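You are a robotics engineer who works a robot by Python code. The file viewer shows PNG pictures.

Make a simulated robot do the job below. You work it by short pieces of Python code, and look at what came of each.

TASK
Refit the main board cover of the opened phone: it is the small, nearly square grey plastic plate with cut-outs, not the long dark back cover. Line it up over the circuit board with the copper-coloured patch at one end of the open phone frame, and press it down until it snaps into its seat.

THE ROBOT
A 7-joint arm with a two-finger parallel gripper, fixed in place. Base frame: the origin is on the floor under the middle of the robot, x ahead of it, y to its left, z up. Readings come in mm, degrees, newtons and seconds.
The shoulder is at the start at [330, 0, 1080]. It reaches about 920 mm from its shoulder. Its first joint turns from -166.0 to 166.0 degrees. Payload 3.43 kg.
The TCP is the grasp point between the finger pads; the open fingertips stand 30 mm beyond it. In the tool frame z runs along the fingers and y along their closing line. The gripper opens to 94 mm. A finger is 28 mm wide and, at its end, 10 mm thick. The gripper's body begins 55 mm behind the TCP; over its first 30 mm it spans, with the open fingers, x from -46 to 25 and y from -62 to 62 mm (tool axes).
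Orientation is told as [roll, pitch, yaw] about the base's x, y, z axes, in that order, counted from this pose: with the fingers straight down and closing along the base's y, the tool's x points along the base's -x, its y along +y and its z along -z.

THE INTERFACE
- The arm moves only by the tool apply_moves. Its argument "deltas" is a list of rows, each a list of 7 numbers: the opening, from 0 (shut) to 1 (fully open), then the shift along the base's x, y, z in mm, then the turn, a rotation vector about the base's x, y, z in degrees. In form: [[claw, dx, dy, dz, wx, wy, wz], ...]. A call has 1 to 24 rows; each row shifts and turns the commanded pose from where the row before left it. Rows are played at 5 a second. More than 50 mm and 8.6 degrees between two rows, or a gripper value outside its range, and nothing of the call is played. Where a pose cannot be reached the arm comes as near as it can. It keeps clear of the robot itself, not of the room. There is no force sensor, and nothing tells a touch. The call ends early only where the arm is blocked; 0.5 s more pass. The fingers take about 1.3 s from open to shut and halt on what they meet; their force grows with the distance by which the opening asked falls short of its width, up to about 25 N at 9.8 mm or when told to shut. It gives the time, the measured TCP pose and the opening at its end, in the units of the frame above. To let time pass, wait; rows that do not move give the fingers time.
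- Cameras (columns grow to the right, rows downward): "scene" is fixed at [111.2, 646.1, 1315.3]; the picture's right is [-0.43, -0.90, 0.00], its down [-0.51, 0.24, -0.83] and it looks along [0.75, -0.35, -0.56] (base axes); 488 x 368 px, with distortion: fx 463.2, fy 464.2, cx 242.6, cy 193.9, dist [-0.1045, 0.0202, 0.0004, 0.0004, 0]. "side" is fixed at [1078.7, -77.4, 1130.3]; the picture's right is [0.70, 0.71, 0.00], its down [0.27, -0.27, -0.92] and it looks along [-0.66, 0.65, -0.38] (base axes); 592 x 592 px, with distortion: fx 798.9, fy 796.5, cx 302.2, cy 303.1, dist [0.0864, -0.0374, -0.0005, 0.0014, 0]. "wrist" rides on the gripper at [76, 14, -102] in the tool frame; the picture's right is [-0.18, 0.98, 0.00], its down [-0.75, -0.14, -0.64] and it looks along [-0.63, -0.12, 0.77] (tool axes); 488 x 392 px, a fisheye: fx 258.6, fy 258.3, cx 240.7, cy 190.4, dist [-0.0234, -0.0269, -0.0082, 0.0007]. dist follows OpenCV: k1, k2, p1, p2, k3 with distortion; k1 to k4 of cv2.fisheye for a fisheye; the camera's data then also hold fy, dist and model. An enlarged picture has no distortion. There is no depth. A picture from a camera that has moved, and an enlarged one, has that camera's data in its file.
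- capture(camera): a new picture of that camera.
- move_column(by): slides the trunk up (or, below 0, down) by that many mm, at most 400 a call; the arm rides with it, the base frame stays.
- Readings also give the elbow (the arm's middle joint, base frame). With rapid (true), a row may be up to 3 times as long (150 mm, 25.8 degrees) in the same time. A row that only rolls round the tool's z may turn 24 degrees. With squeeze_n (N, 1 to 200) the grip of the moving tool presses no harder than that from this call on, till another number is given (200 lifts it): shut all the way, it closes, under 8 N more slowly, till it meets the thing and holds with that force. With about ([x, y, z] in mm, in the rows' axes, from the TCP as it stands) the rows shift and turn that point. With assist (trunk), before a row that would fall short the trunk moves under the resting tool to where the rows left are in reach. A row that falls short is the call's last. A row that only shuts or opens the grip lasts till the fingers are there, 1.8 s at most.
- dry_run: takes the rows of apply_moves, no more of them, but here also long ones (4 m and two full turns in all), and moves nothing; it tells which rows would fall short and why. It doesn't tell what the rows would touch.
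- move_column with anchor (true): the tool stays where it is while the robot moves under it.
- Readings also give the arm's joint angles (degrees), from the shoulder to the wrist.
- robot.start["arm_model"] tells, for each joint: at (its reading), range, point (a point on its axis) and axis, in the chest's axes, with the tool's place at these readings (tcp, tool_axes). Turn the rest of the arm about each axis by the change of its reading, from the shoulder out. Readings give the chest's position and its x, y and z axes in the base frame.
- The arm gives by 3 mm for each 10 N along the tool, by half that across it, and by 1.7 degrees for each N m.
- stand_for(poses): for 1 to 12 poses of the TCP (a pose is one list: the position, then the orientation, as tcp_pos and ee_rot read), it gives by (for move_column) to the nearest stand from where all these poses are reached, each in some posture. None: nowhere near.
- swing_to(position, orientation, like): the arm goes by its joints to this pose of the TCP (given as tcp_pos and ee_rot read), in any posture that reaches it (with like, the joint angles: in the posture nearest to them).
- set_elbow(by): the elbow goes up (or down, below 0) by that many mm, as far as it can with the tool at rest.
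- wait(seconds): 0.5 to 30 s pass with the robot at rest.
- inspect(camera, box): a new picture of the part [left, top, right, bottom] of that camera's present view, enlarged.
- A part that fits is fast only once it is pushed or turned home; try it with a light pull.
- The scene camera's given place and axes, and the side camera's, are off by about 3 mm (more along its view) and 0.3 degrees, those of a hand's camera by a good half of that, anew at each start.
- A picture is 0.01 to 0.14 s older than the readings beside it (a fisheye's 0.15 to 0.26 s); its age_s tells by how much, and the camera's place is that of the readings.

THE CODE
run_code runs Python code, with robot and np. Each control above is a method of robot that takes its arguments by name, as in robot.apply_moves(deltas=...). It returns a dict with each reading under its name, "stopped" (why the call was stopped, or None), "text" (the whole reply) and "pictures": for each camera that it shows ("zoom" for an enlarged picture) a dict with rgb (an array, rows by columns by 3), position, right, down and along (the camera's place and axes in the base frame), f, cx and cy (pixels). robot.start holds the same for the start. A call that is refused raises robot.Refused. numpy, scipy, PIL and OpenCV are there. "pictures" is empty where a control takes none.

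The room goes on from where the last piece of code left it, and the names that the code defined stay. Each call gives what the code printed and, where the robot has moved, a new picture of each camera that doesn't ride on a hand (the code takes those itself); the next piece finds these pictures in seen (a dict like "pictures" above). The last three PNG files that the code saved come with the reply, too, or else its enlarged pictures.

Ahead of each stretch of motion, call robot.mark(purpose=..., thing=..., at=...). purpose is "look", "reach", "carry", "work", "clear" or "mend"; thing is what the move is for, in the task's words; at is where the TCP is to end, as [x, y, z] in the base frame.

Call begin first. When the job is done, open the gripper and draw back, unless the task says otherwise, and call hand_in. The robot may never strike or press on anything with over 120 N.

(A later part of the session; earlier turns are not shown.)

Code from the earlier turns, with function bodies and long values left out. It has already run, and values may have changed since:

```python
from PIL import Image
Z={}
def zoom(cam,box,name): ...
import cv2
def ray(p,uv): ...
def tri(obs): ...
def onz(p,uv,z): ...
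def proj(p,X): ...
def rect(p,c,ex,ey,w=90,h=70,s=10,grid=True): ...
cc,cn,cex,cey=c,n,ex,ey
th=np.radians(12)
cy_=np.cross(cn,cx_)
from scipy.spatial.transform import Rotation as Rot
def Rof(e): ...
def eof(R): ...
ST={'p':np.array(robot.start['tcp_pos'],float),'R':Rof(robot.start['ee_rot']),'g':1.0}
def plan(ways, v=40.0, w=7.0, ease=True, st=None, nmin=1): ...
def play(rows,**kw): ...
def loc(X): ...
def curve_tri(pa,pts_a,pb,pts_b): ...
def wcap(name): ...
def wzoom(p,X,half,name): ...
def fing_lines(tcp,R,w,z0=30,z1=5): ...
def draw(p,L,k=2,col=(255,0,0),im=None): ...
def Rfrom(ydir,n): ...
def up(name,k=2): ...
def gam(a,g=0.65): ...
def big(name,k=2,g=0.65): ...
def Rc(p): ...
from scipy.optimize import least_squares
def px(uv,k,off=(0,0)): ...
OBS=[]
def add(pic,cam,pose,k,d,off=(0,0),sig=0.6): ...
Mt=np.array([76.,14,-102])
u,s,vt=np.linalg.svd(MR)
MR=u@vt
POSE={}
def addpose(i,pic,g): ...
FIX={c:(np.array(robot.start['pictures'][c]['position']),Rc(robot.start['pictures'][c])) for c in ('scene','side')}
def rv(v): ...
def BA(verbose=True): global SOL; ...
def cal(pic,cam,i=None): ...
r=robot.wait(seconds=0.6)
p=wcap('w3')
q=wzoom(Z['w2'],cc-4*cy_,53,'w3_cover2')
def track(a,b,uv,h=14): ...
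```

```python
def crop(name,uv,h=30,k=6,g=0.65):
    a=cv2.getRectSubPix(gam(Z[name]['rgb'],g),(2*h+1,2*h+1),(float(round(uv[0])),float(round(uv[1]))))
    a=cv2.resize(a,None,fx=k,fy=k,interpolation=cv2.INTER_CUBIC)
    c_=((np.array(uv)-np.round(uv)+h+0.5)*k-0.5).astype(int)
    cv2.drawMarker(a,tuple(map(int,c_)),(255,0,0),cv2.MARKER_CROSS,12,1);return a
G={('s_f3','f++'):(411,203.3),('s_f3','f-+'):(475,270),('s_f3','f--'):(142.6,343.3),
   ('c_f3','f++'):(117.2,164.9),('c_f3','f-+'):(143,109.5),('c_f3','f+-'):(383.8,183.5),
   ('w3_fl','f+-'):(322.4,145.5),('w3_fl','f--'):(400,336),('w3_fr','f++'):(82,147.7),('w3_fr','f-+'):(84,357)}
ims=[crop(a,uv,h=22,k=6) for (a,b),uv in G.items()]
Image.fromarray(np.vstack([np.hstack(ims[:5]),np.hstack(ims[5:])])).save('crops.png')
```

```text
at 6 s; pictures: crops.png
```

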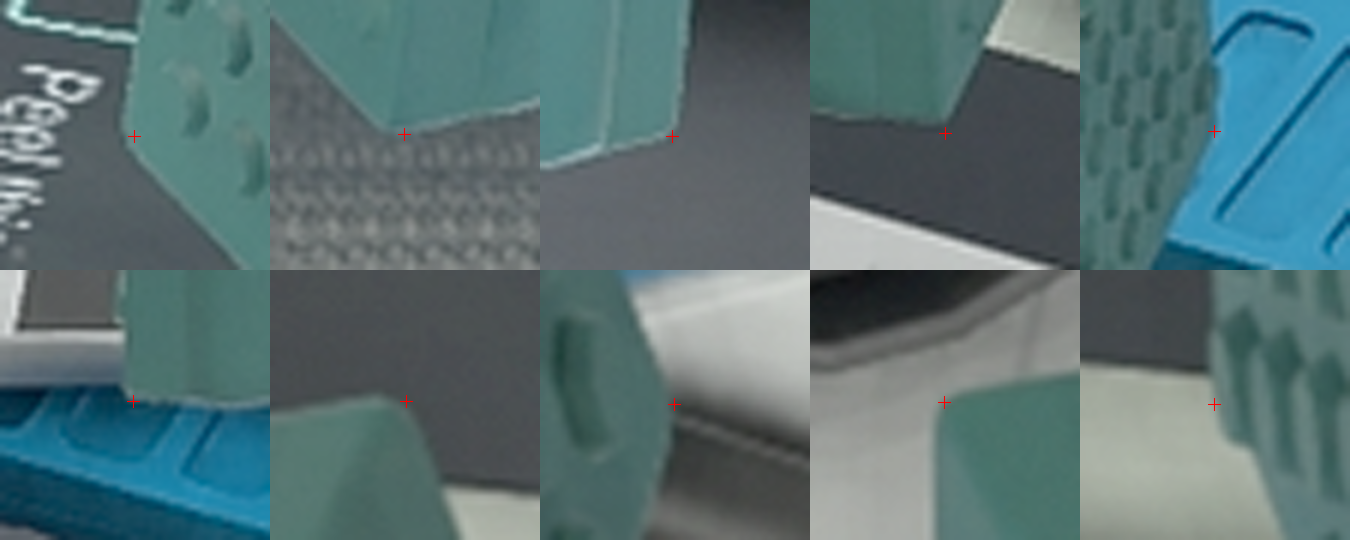

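```python
G={('s_f3','f++'):(409,203.5),('s_f3','f-+'):(472,270.5),('s_f3','f--'):(143.2,343),
   ('c_f3','f++'):(117.5,162.8),('c_f3','f-+'):(143,110),('c_f3','f+-'):(382,182.5),
   ('w3_fl','f+-'):(321.5,143.5),('w3_fl','f--'):(400,336),('w3_fr','f++'):(80.5,146.5),('w3_fr','f-+'):(83.5,351)}
OBS[:]=[o for o in OBS if o[0] not in ('w1_fl','w1_fr','w2_fl','w2_fr')]
OBS[:]=[(o[0],o[1],o[2],o[3],o[4],2.5 if o[0] in('s_fing','c_fing','s_f2','c_f2') else o[5]) for o in OBS]
for (a,b),uv in G.items(): OBS.append((a,{'s':'side','c':'scene','w':'wrist'}[a[0]],3,b,uv,(3 if b=='f-+' else 1.5) if a[0]=='w' else 1.0))
for o in list(OBS):
    if o[0]=='w2_cover2': OBS.append(('w3_cover2','wrist',3,o[3],tuple(np.array(o[4])+track('w2_cover2','w3_cover2',o[4])[0]),0.6))
addpose(3,'w3',80);POSE[2]['g']=84
s=BA()
X=SOL['X']
for k,v in X.items(): print(k,v)
P=np.array([X[k] for k in 'ABCDEFGH']);c=P.mean(0)
n=np.linalg.svd(P-c)[2][2];n*=np.sign(n[2]);print(c,n,(P-c)@n,[round((X[k]-c)@n,2) for k in ['dot','s1','s2','s3']])
top=np.mean([(X[k]-c)@n for k in ['dot','s1','s2','s3']])
ex=X['F']-X['H'];ex-=n*(ex@n);ex/=np.linalg.norm(ex);ey=np.cross(n,ex)
cx_=np.cos(th)*ex+np.sin(th)*ey;cy_=np.cross(n,cx_);cn=n;cc=c+top*n
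print(cc,cx_,cy_,cn)
a=rect(cal('w3_cover2','wrist',3),cc,cx_,cy_,w=84,h=64,s=16)
Image.fromarray(gam(a)).save('r_cover.png')
```

```text
cost 23.78585333039397 167
scene [-0.1  -0.6  -0.46 -0.14 -0.07 -0.03] side [-1.05  1.12 -1.3  -0.03  0.02  0.03] mount [ 1.25  0.9  -3.66 -0.05  0.04 -0.09] a,tz 13.63916878405404 30.020593997333513
pose 1 [667.07 458.58 811.71] [  0.01   0.19 -32.23] 84.0 d [-0.9  -0.51  0.04  0.01  0.02  0.01 -1.5 ]
pose 2 [671.95 584.85 793.84] [  4.23   9.3  -26.43] 84.33 d [ 0.44 -0.67  0.43  0.01 -0.01 -0.01  0.33]
pose 3 [671.94 584.46 794.17] [  4.15   9.4  -26.47] 80.27 d [ 0.38 -0.21  0.05 -0.01  0.01  0.04  0.27]
[('s_board', 'lens', [1.8, 0.2]), ('s_fing', 'f-+', [3.1, 1.5]), ('c_fing', 'f-+', [-0.1, 6.7]), ('c_f2', 'f-+', [-0.6, 1.5])]
A [637.39 572.67 728.03]
B [646.73 594.12 729.71]
C [657.41 591.64 728.21]
D [658.93 616.37 731.39]
E [667.26 624.81 731.66]
F [697.02 610.13 726.3 ]
G [685.13 581.58 723.6 ]
H [657.04 560.25 724.06]
d1 [700.87 381.98 724.96]
d2 [722.87 424.74 725.08]
dot [654.77 571.95 725.67]
k [715.85 447.1  726.7 ]
lens [649.43 440.31 728.85]
o1 [658.92 456.46 726.49]
o2 [687.35 478.47 726.41]
o3 [653.93 423.34 726.4 ]
pQR [692.97 462.75 727.73]
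s1 [659.38 606.62 729.84]
s2 [673.26 599.85 727.3 ]
s3 [684.52 612.28 727.75]
w [665.45 411.42 726.45]
y [688.54 427.14 726.43]
[663.36 593.95 727.87] [ 0.11 -0.13  0.98] [ 0.08 -0.09 -0.03 -0.03  0.04  0.08 -0.1   0.04] [np.float64(-0.19), np.float64(-0.21), np.float64(-0.24), np.float64(-0.19)]
[663.34 593.97 727.67] [0.45 0.89 0.07] [-0.89  0.44  0.16] [ 0.11 -0.13  0.98]
at 6 s; pictures: r_cover.png
```

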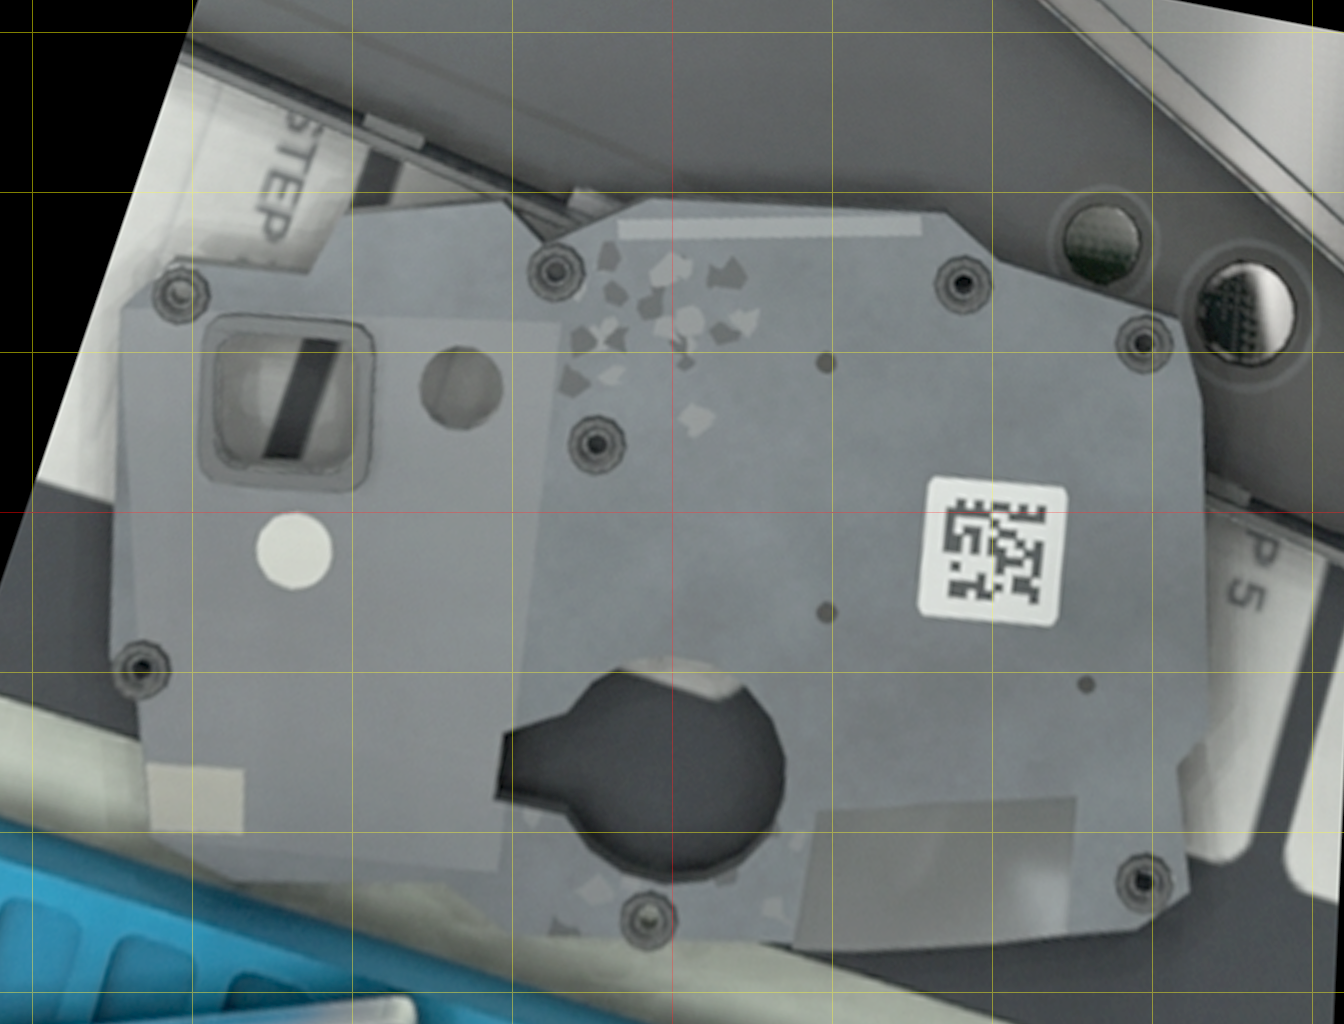

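```python
OUT=np.array([(120,308),(178,258),(307,273),(346,215),(503,202),(550,243),(650,199),(945,212),(1000,260),(1182,320),(1202,400),(1208,735),(1177,766),(1189,892),(1135,929),(830,951),(512,934),(440,882),(240,882),(152,838),(137,700),(110,662)],float)
OUT=np.stack([(OUT[:,0]-672)/16,(512-OUT[:,1])/16],1)
CL={k:np.array([(X[k]-cc)@cx_,(X[k]-cc)@cy_,(X[k]-cc)@cn]) for k in list('ABCDEFGH')+['dot','s1','s2','s3']}
a_=np.radians(36.2);pex=np.array([np.cos(a_),np.sin(a_),0]);pey=np.cross([0,0,1],pex)
pc=np.array([678.3,447.2,729.3])
ims=[rect(cal(nm,cam,1),pc,pex,pey,w=84,h=64,s=16) for nm,cam in [('w1_board','wrist'),('s_board','side'),('c_board','scene')]]
for i,a in enumerate(ims): Image.fromarray(gam(a,0.55)).save(f'r_b{i}.png')
```

```text
at 6 s; pictures: r_b0.png, r_b1.png, r_b2.png
```

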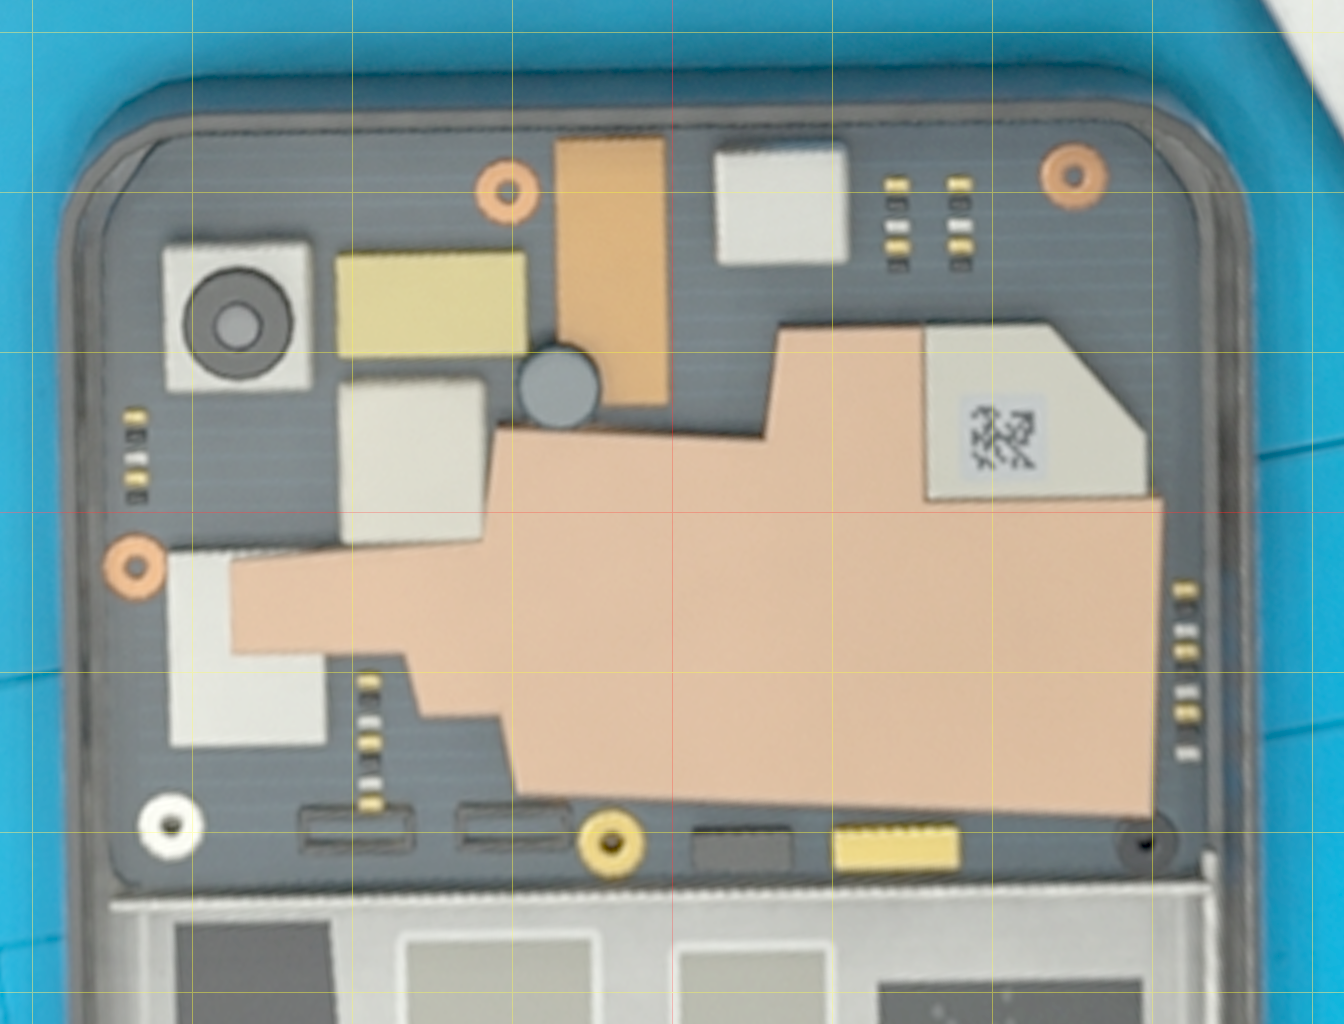

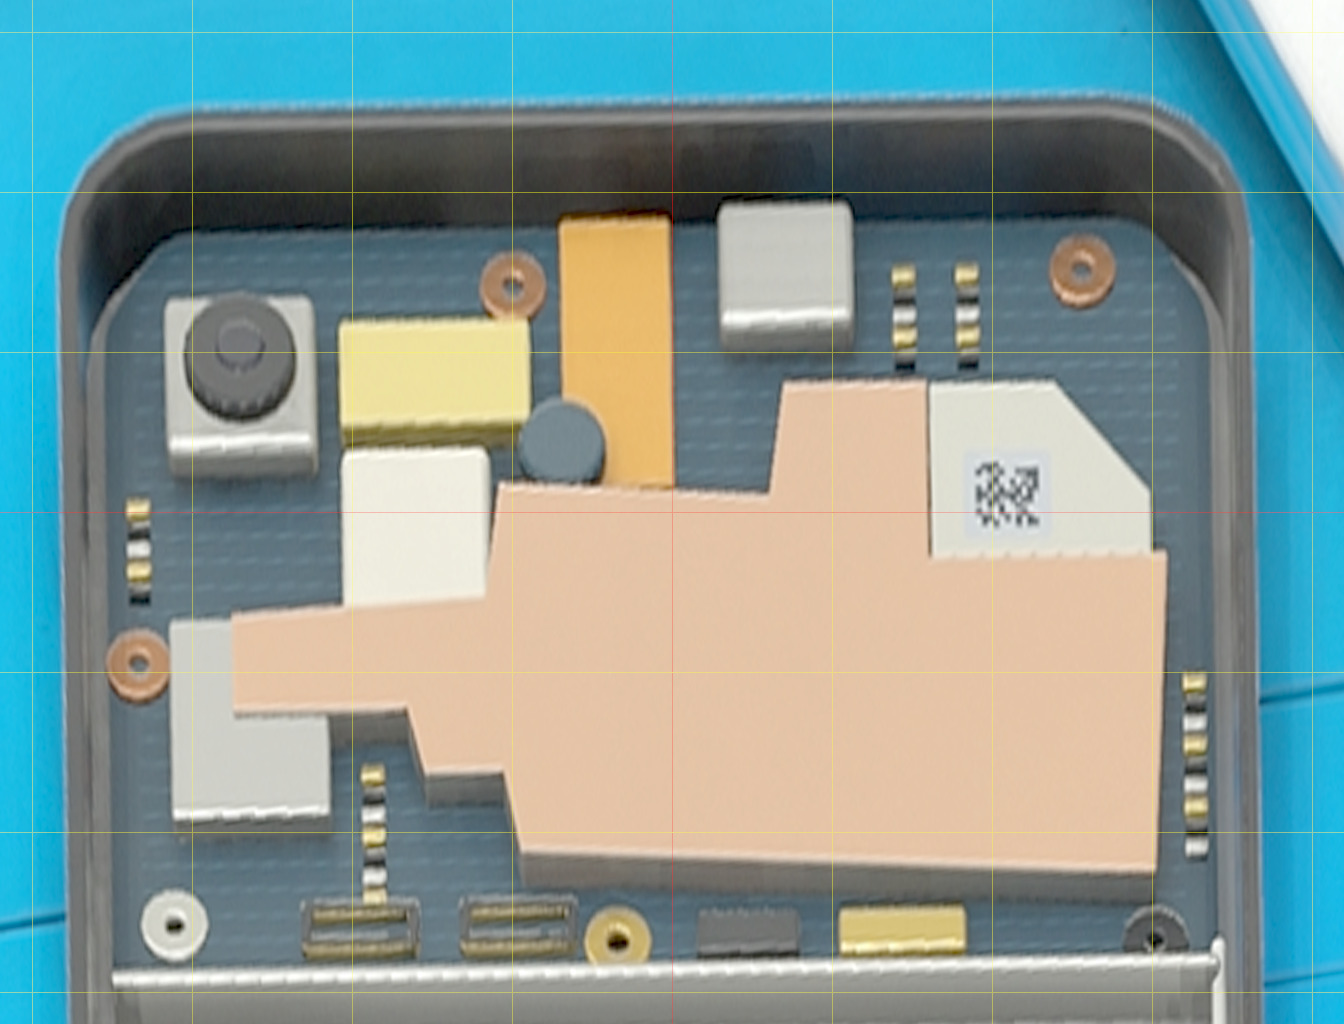

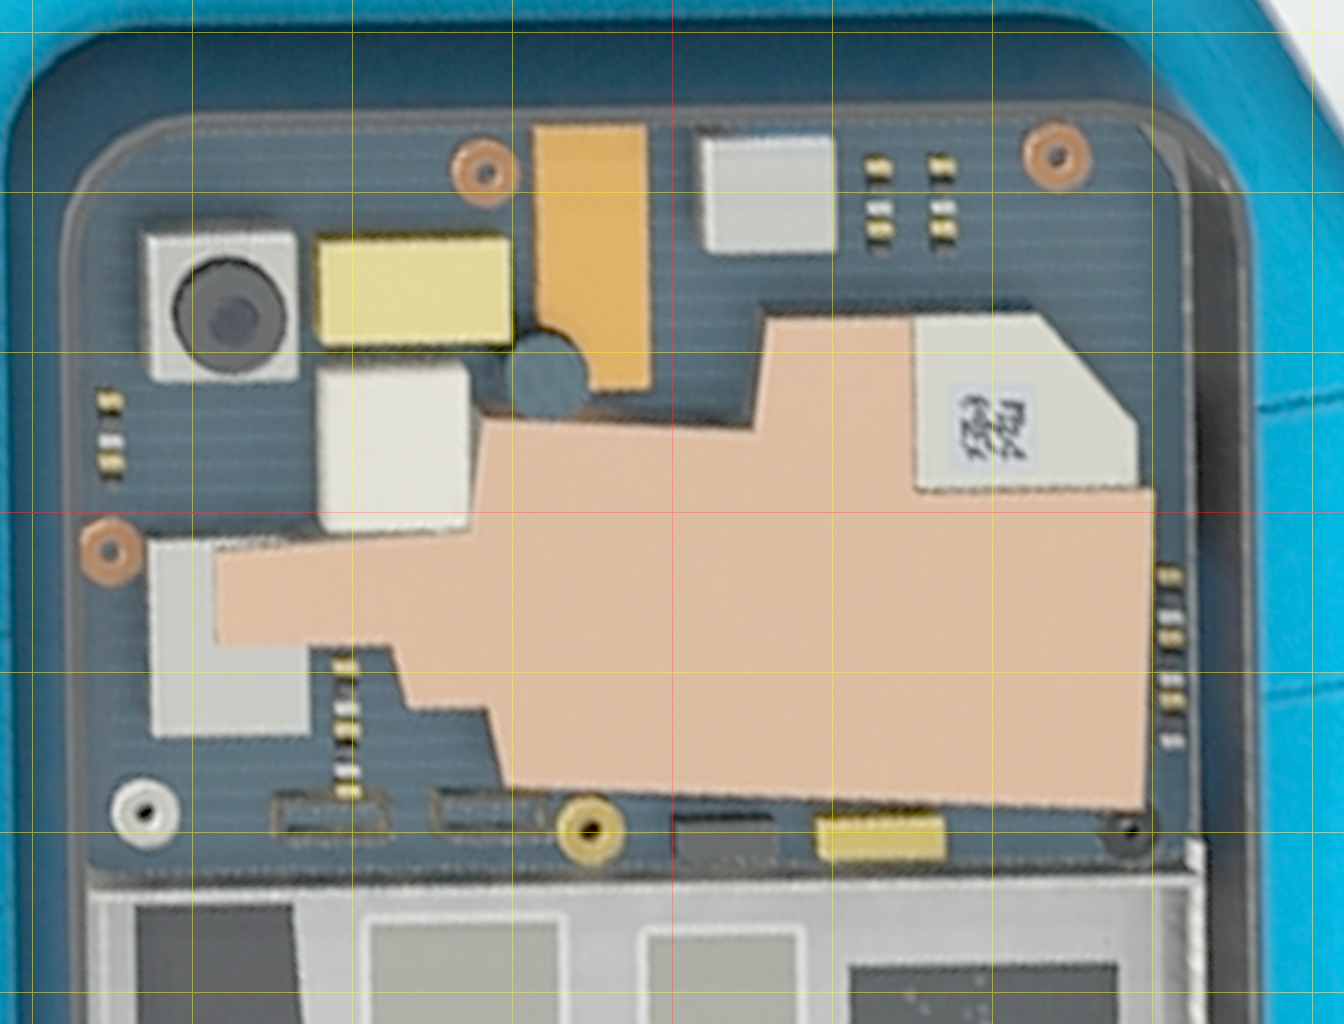

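```python
a_=np.radians(37.05);pcen=pc-0.75*pex;pex=np.array([np.cos(a_),np.sin(a_),0]);pey=np.cross([0,0,1],pex);print(pcen)
q=wzoom(Z['w3'],cc-4*cy_,85,'w3_wide')
def W(x,y,z): return cc+x*cx_+y*cy_+z*cn
def outline(z,c=None,ex=None,ey=None,n=None):
    c=cc if c is None else c;ex=cx_ if ex is None else ex;ey=cy_ if ey is None else ey;n=np.cross(ex,ey)
    Pp=[c+x*ex+y*ey+z*n for x,y in OUT];return [(Pp[i],Pp[(i+1)%len(Pp)]) for i in range(len(Pp))]
p=cal('s_cover2','side');im=big('s_cover2',3,0.6)
draw(p,outline(-1.6),3,(255,0,0),im);Image.fromarray(im[650:1400,100:1650]).save('a1.png')
ims=[rect(cal(nm,cam,3),W(0,0,-1.6),cx_,cy_,w=120,h=60,s=11) for nm,cam in [('w3_wide','wrist'),('w1_cover','wrist'),('s_f3','side'),('c_f3','scene')]]
ims[1]=rect(cal('w1_cover','wrist',1),W(0,0,-1.6),cx_,cy_,w=120,h=60,s=11)
Image.fromarray(gam(np.vstack(ims[:2]),0.55)).save('a2.png');Image.fromarray(gam(np.vstack(ims[2:]),0.55)).save('a3.png')
```

```text
[677.69 446.76 729.3 ]
w3_wide (488, 488, 3) {'position': array([622.4, 616.5, 907.9]), 'right': array([0.61, 0.79, 0.04]), 'down': array([ 0.67, -0.55,  0.5 ]), 'along': array([ 0.42, -0.28, -0.87]), 'f': 634.8, 'cx': 242.8, 'cy': 433.7, 'age_s': 0.242}
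at 6 s; pictures: a1.png, a2.png, a3.png
```

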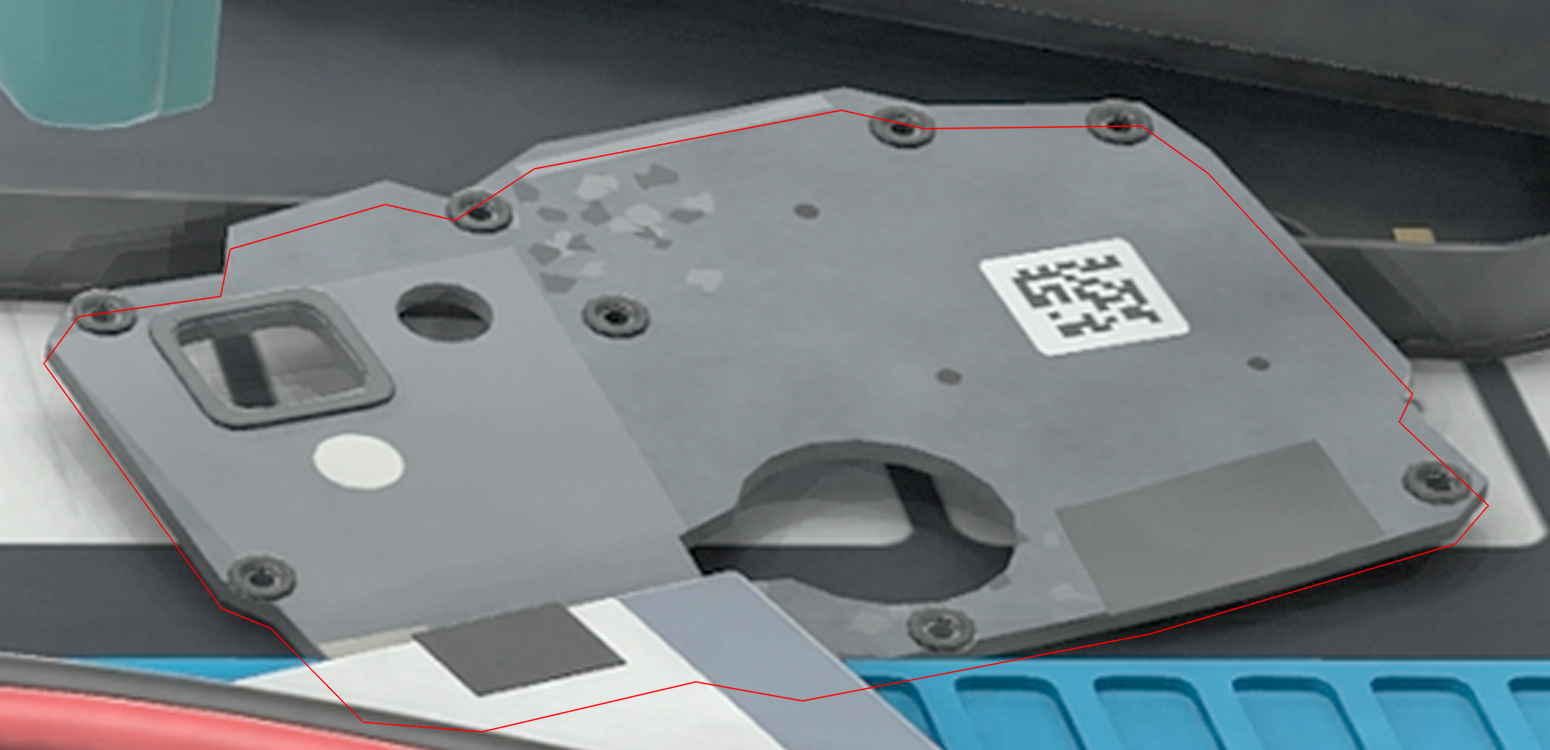

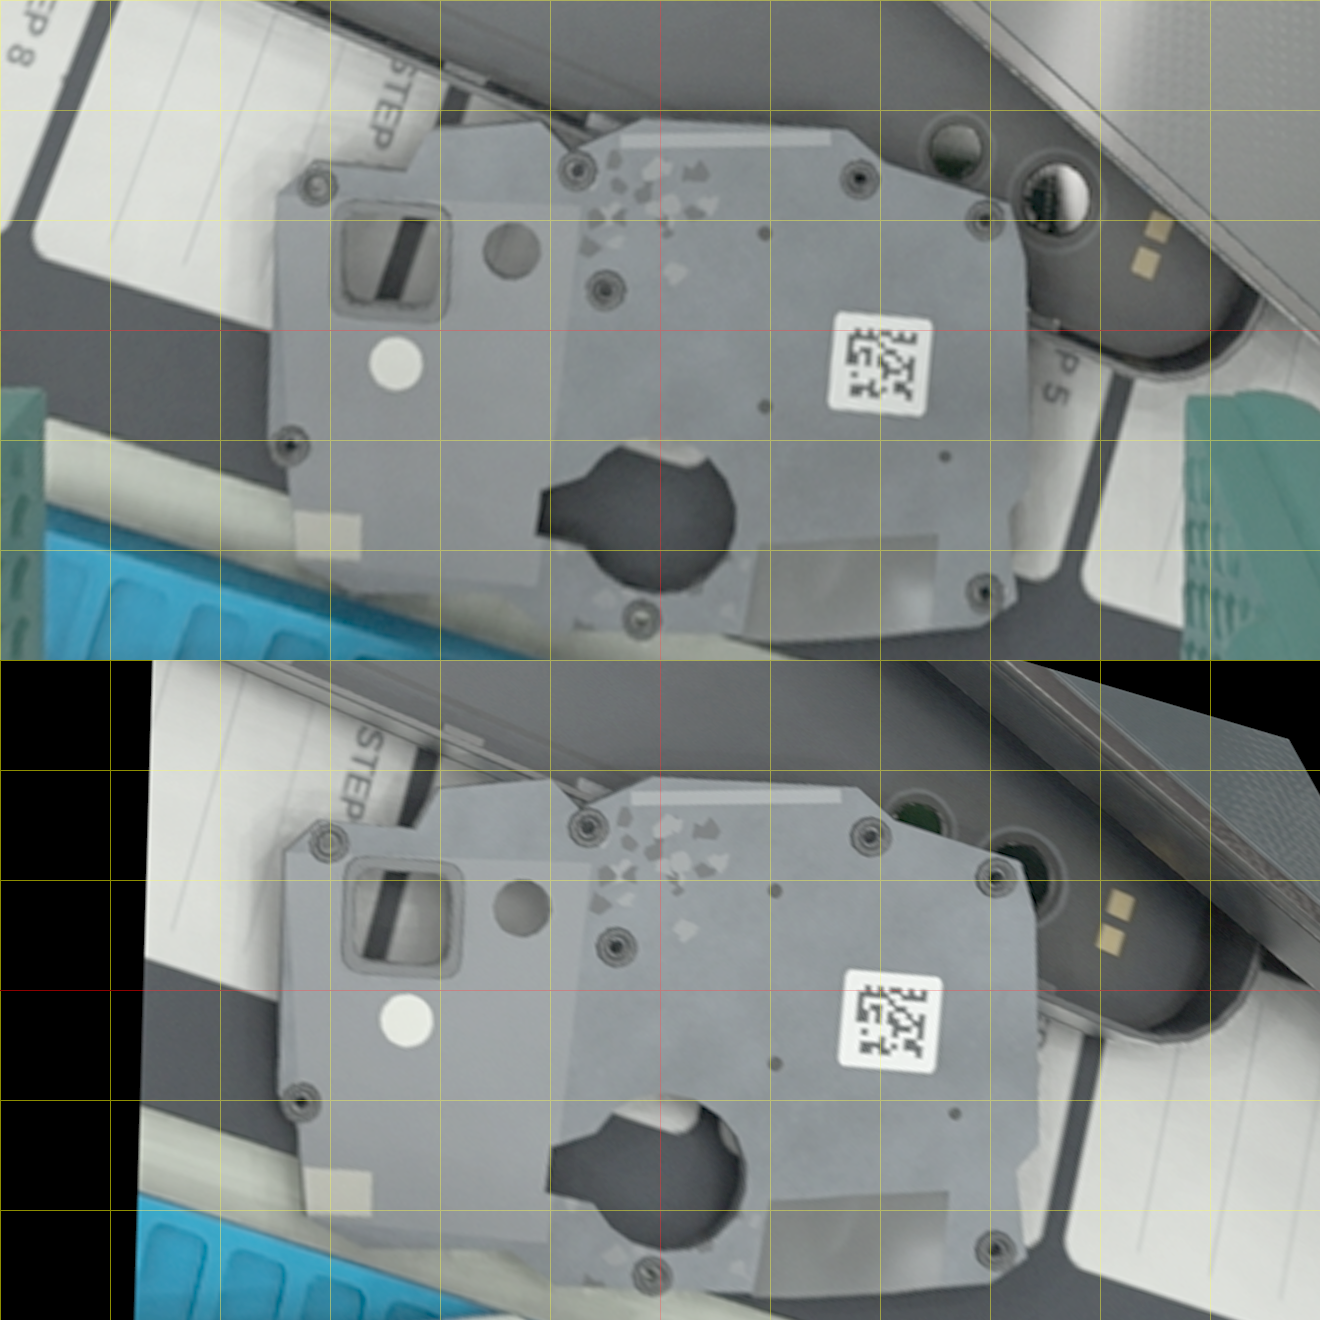

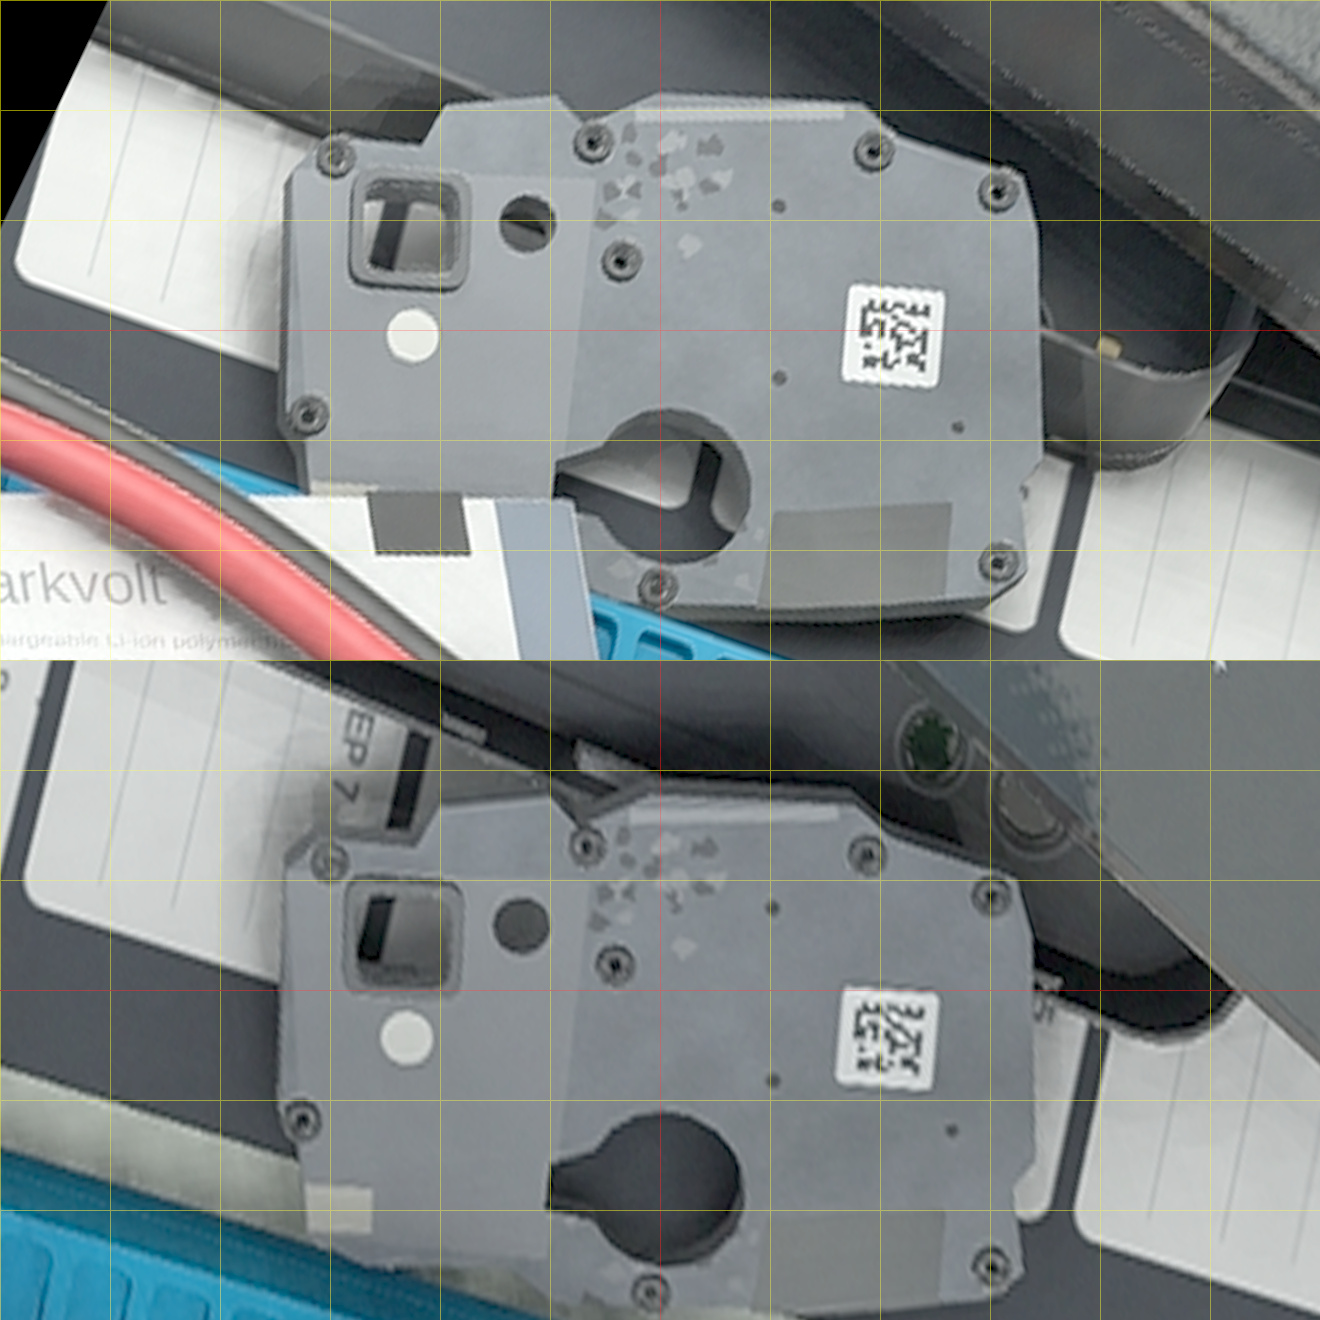

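```python
t2=np.radians(-2);gy=np.cos(t2)*cx_+np.sin(t2)*cy_
Rg=Rfrom(gy,cn)
tipg=W(-0.75,-2,-1.4);tcpg=tipg+30*cn
def rel(i,tcp,R):
    t,Ri,g=SOL['pose'][i]
    return ST['p']+(tcp-t), R@Ri.T@ST['R']
pt,Rt=rel(3,tcpg+4*cn,Rg);print(tcpg,eof(Rg),pt,eof(Rt))
mid=pt+14*cn
rows=plan([(mid,Rt,75/94),(pt,Rt,75/94)],v=8)
for x in rows: x[0]=75/94
print(np.array(rows))
robot.mark(purpose='reach',thing='main board cover',at=list(map(float,tcpg)))
r=play(rows+[[75/94,0,0,0,0,0,0]]*2)
r=robot.wait(seconds=0.6);ST['r']=r;print(r['text'])
p=wcap('w4')
q=wzoom(p,cc-4*cy_,85,'w4_wide')
zoom('side',[422,325,540,405],'s_f4');zoom('scene',[85,275,170,335],'c_f4')
Image.fromarray(big('w4_wide',2.5)).save('a1.png');Image.fromarray(big('s_f4',2)).save('a2.png');Image.fromarray(big('c_f4',3)).save('a3.png')
```

```text
[668.   588.61 755.45] [  3.7    9.38 -28.24] [669.51 588.91 758.95] [  3.64   9.35 -28.18]
[[ 0.8  -0.34  0.25 -4.22 -0.12  0.06 -0.52]
 [ 0.8  -0.54  0.47 -6.15 -0.15  0.07 -0.65]
 [ 0.8  -0.68  0.66 -7.1  -0.11  0.05 -0.46]
 [ 0.8  -0.73  0.77 -7.08 -0.02  0.01 -0.06]
 [ 0.8  -0.7   0.83 -6.09  0.    0.    0.  ]
 [ 0.8  -0.5   0.64 -4.16  0.    0.    0.  ]]
stopped None | cmd [669.51 588.91 758.95] [  3.64   9.35 -28.18] | meas [667.9, 587.4, 759.6] [4.0, 9.4, -28.2] w 75.1 q [-78.1, 79.9, 86.5, 33.1, -71.4, -82.4, 72.1]
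t: 8.3
tcp_pos: [667.9, 587.4, 759.8]
ee_rot: [4.0, 9.4, -28.2]
gripper_width: 75.1
joint angles: [-78.1, 79.9, 86.5, 33.2, -71.4, -82.5, 72.1]
elbow: [442.8, 347.6, 1017.5]
trunk travel left (down, up): [-275.0, 335.0]
chest position: [330.4, -0.5, 1077.7]
chest axes: [[1.0, 0.0, -0.0002], [0.0, 1.0, -0.0002], [0.0002, 0.0002, 1.0]]
w4_wide (488, 488, 3) {'position': array([621.4, 623.1, 872.5]), 'right': array([0.63, 0.77, 0.04]), 'down': array([ 0.66, -0.56,  0.5 ]), 'along': array([ 0.41, -0.29, -0.87]), 'f': 660.6, 'cx': 249.1, 'cy': 370.1, 'age_s': 0.22}
s_f4 (592, 592, 3) {'position': array([1078.7,  -77.4, 1130.3]), 'right': array([0.7 , 0.71, 0.  ]), 'down': array([ 0.27, -0.27, -0.92]), 'along': array([-0.66,  0.65, -0.38]), 'f': 4061.6, 'cx': -606.7, 'cy': -18.7, 'age_s': 0.105}
c_f4 (372, 488, 3) {'position': array([ 111.2,  646.1, 1315.3]), 'right': array([-0.43, -0.9 ,  0.  ]), 'down': array([-0.51,  0.24, -0.83]), 'along': array([ 0.75, -0.35, -0.56]), 'f': 2565.6, 'cx': 892.6, 'cy': -438.0, 'age_s': 0.103}
at 8 s; pictures: scene, side, a1.png, a2.png, a3.png
```

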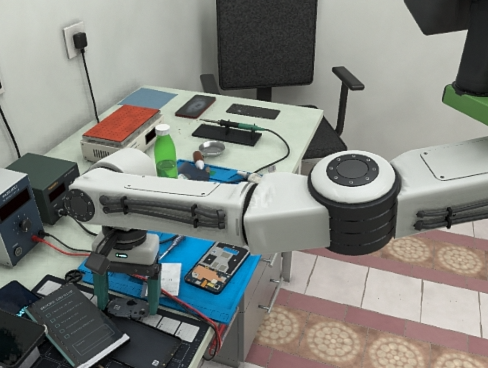

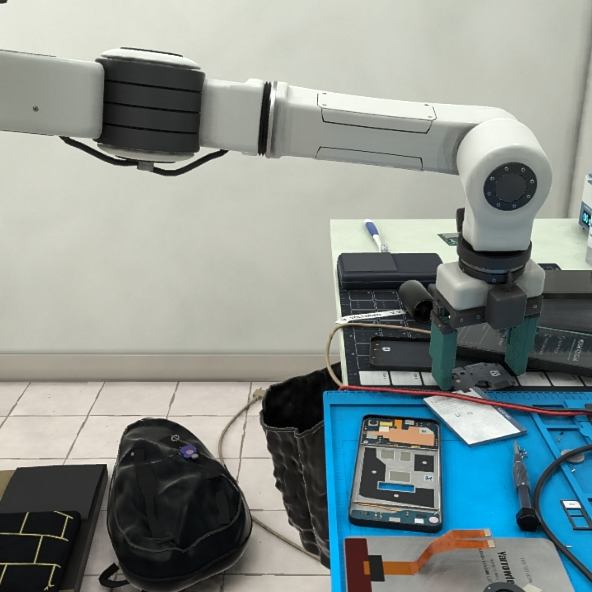

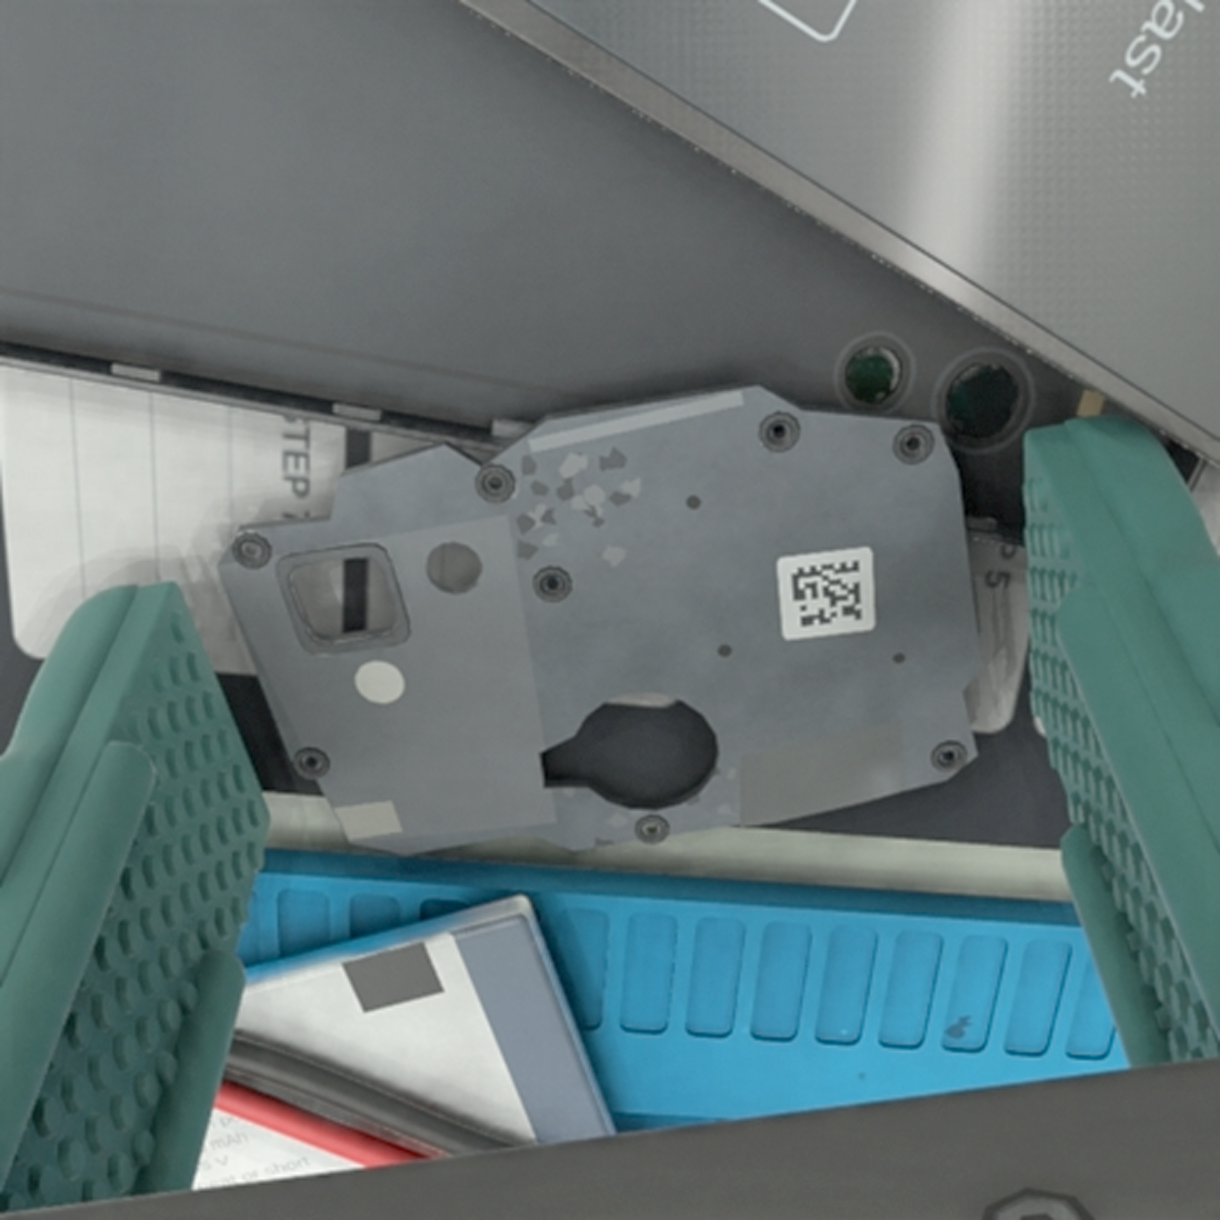

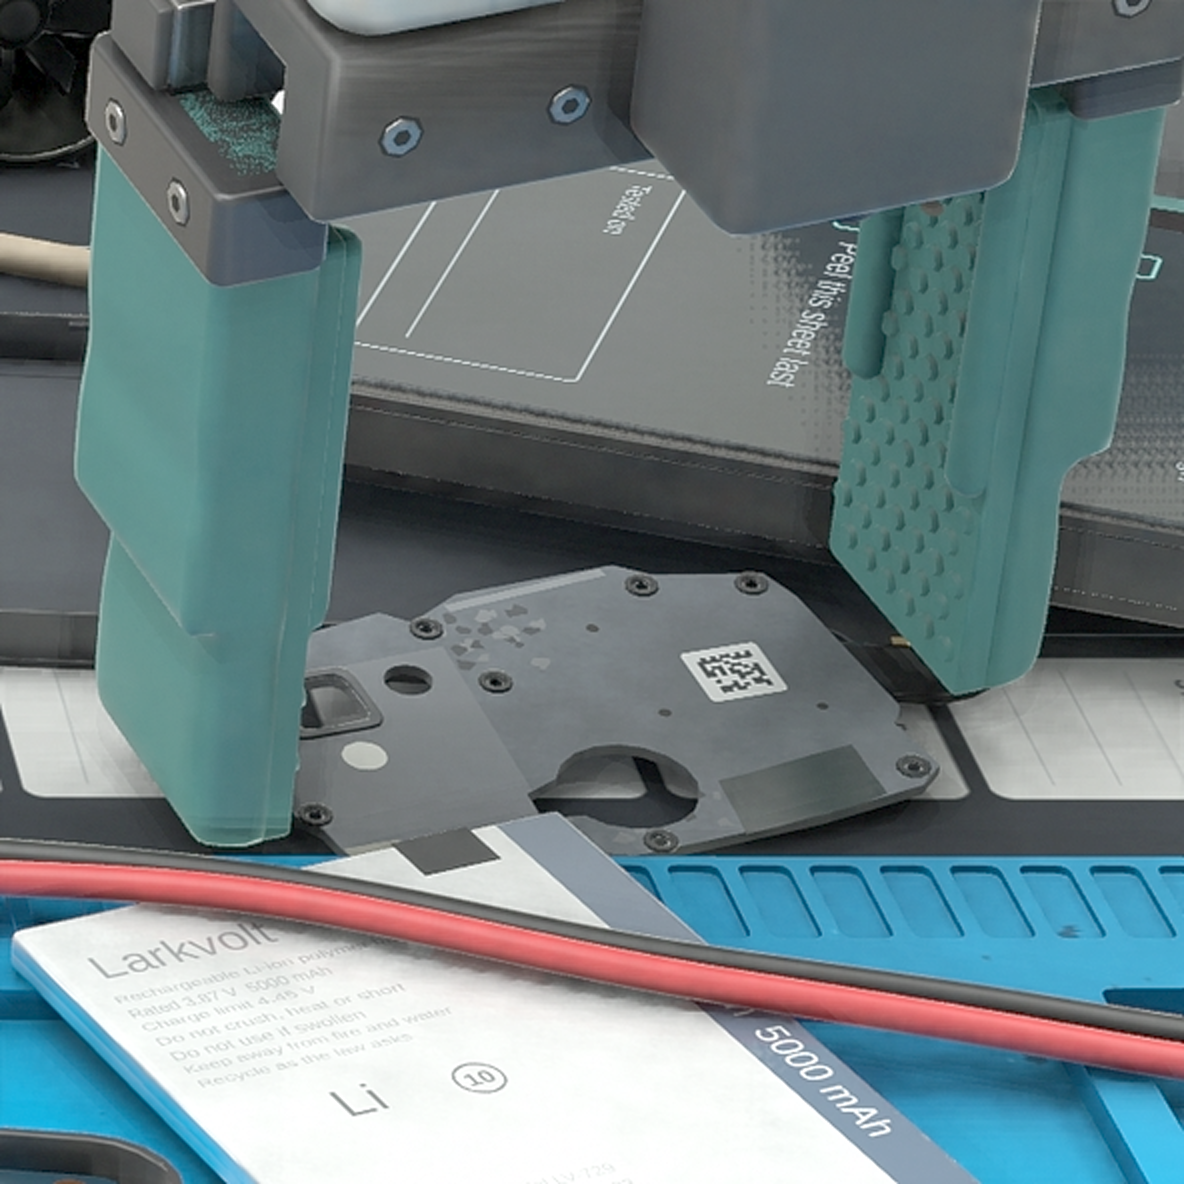

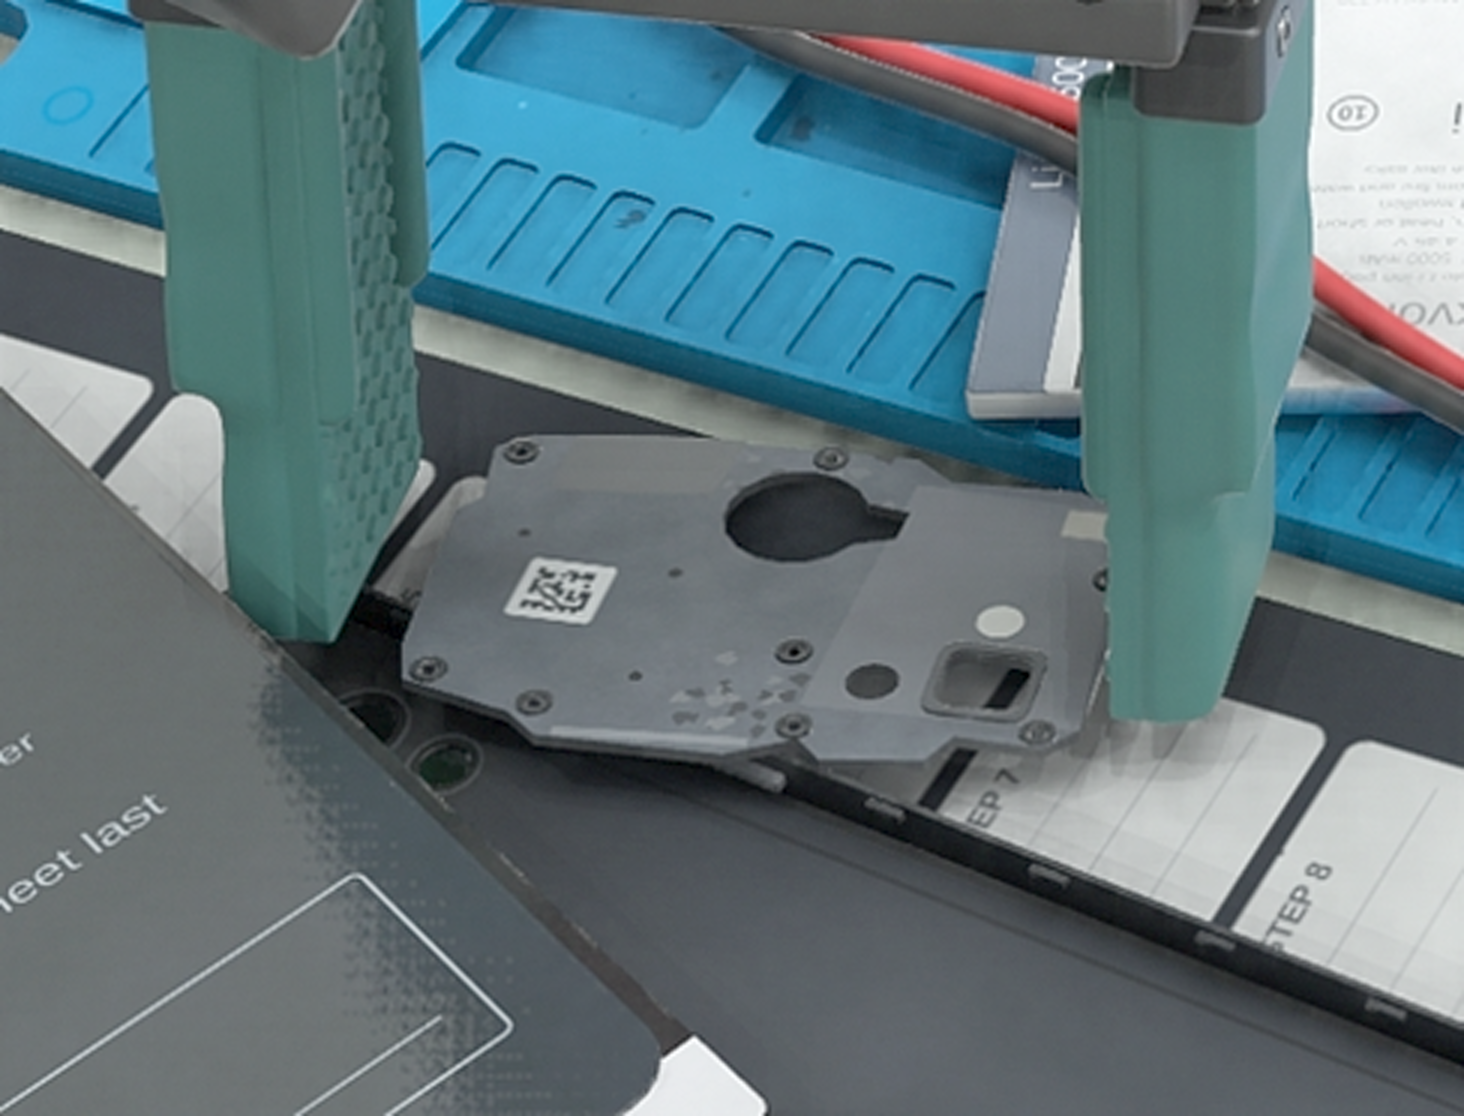

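```python
add('w4_wide','wrist',4,2.5,dict(A=(251,550),B=(495,482),C=(552,583),D=(779,431),E=(912,443),F=(949,756),G=(652,829),H=(311,762),dot=(380,682),s1=(693,502),s2=(725,650),s3=(899,658)),sig=0.4)
add('w4_wide','wrist',4,2.5,{'f+-':(175,582),'f--':(269,820),'f++':(1024,432)},sig=0.9)
add('s_f4','side',4,2,{'f++':(831,549),'f-+':(955,695),'f--':(290,834)},sig=1)
add('c_f4','scene',4,3,{'f++':(332,643),'f-+':(420,468),'f+-':(1111,718)},sig=1)
add('s_f4','side',None,2,dict(B=(426,627),C=(496,681),D=(641,585),E=(750,583),F=(912,766),G=(660,840),H=(315,814),dot=(365,755)))
add('c_f4','scene',None,3,dict(A=(1038,733),B=(793,725),C=(793,651),D=(533,702),E=(427,668),F=(521,451),G=(830,458),dot=(1000,621)))
addpose(4,'w4',76.2)
s=BA()
def coverframe():
    X=SOL['X'];ks=list(CL);A=np.array([CL[k] for k in ks]);B=np.array([X[k] for k in ks])
    R=Rot.align_vectors(B-B.mean(0),A-A.mean(0))[0].as_matrix();return B.mean(0)-R@A.mean(0),R
cc,Rcov=coverframe();cx_,cy_,cn=Rcov.T
def tips(i):
    t,R,g=SOL['pose'][i]
    for sx in (1,-1):
        for sy in (-1,1): print(sx,sy,Rcov.T@(t+R@np.array([sx*13.6,sy*g/2,30])-cc))
    print('centre',Rcov.T@(t+R@np.array([0,0,30])-cc))
tips(4)
```

```text
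cost 36.53523037345016 244
scene [ 0.1  -0.65 -0.55 -0.11 -0.07 -0.05] side [-0.96  0.65 -1.22 -0.   -0.01  0.02] mount [ 1.26  0.9  -3.61 -0.07  0.04 -0.05] a,tz 13.623846084598062 30.02131194268867
pose 1 [667.17 458.62 811.65] [  0.01   0.19 -32.21] 84.02 d [-0.8  -0.47 -0.02  0.01  0.01  0.04 -1.48]
pose 2 [672.11 584.88 793.79] [  4.23   9.29 -26.4 ] 84.36 d [ 0.6  -0.64  0.38  0.01 -0.02  0.02  0.36]
pose 3 [672.09 584.49 794.13] [  4.16   9.39 -26.44] 80.28 d [ 0.53 -0.18  0.01 -0.01 -0.01  0.06  0.28]
pose 4 [668.58 588.88 759.28] [  4.     9.37 -28.17] 76.47 d [-1.06 -0.77  0.49 -0.01  0.03 -0.08  0.27]
[('s_board', 'lens', [1.9, 0.1]), ('s_fing', 'f-+', [3.1, 1.3]), ('c_fing', 'f-+', [-0.3, 6.7]), ('c_f2', 'f-+', [-0.8, 1.6])]
1 -1 [-37.71  13.2    2.27]
1 1 [38.72 10.61  2.62]
-1 -1 [-38.63 -13.98   2.28]
-1 1 [ 37.8  -16.57   2.62]
centre [ 0.05 -1.69  2.45]
at 8 s; pictures: none, as the robot has not moved
```

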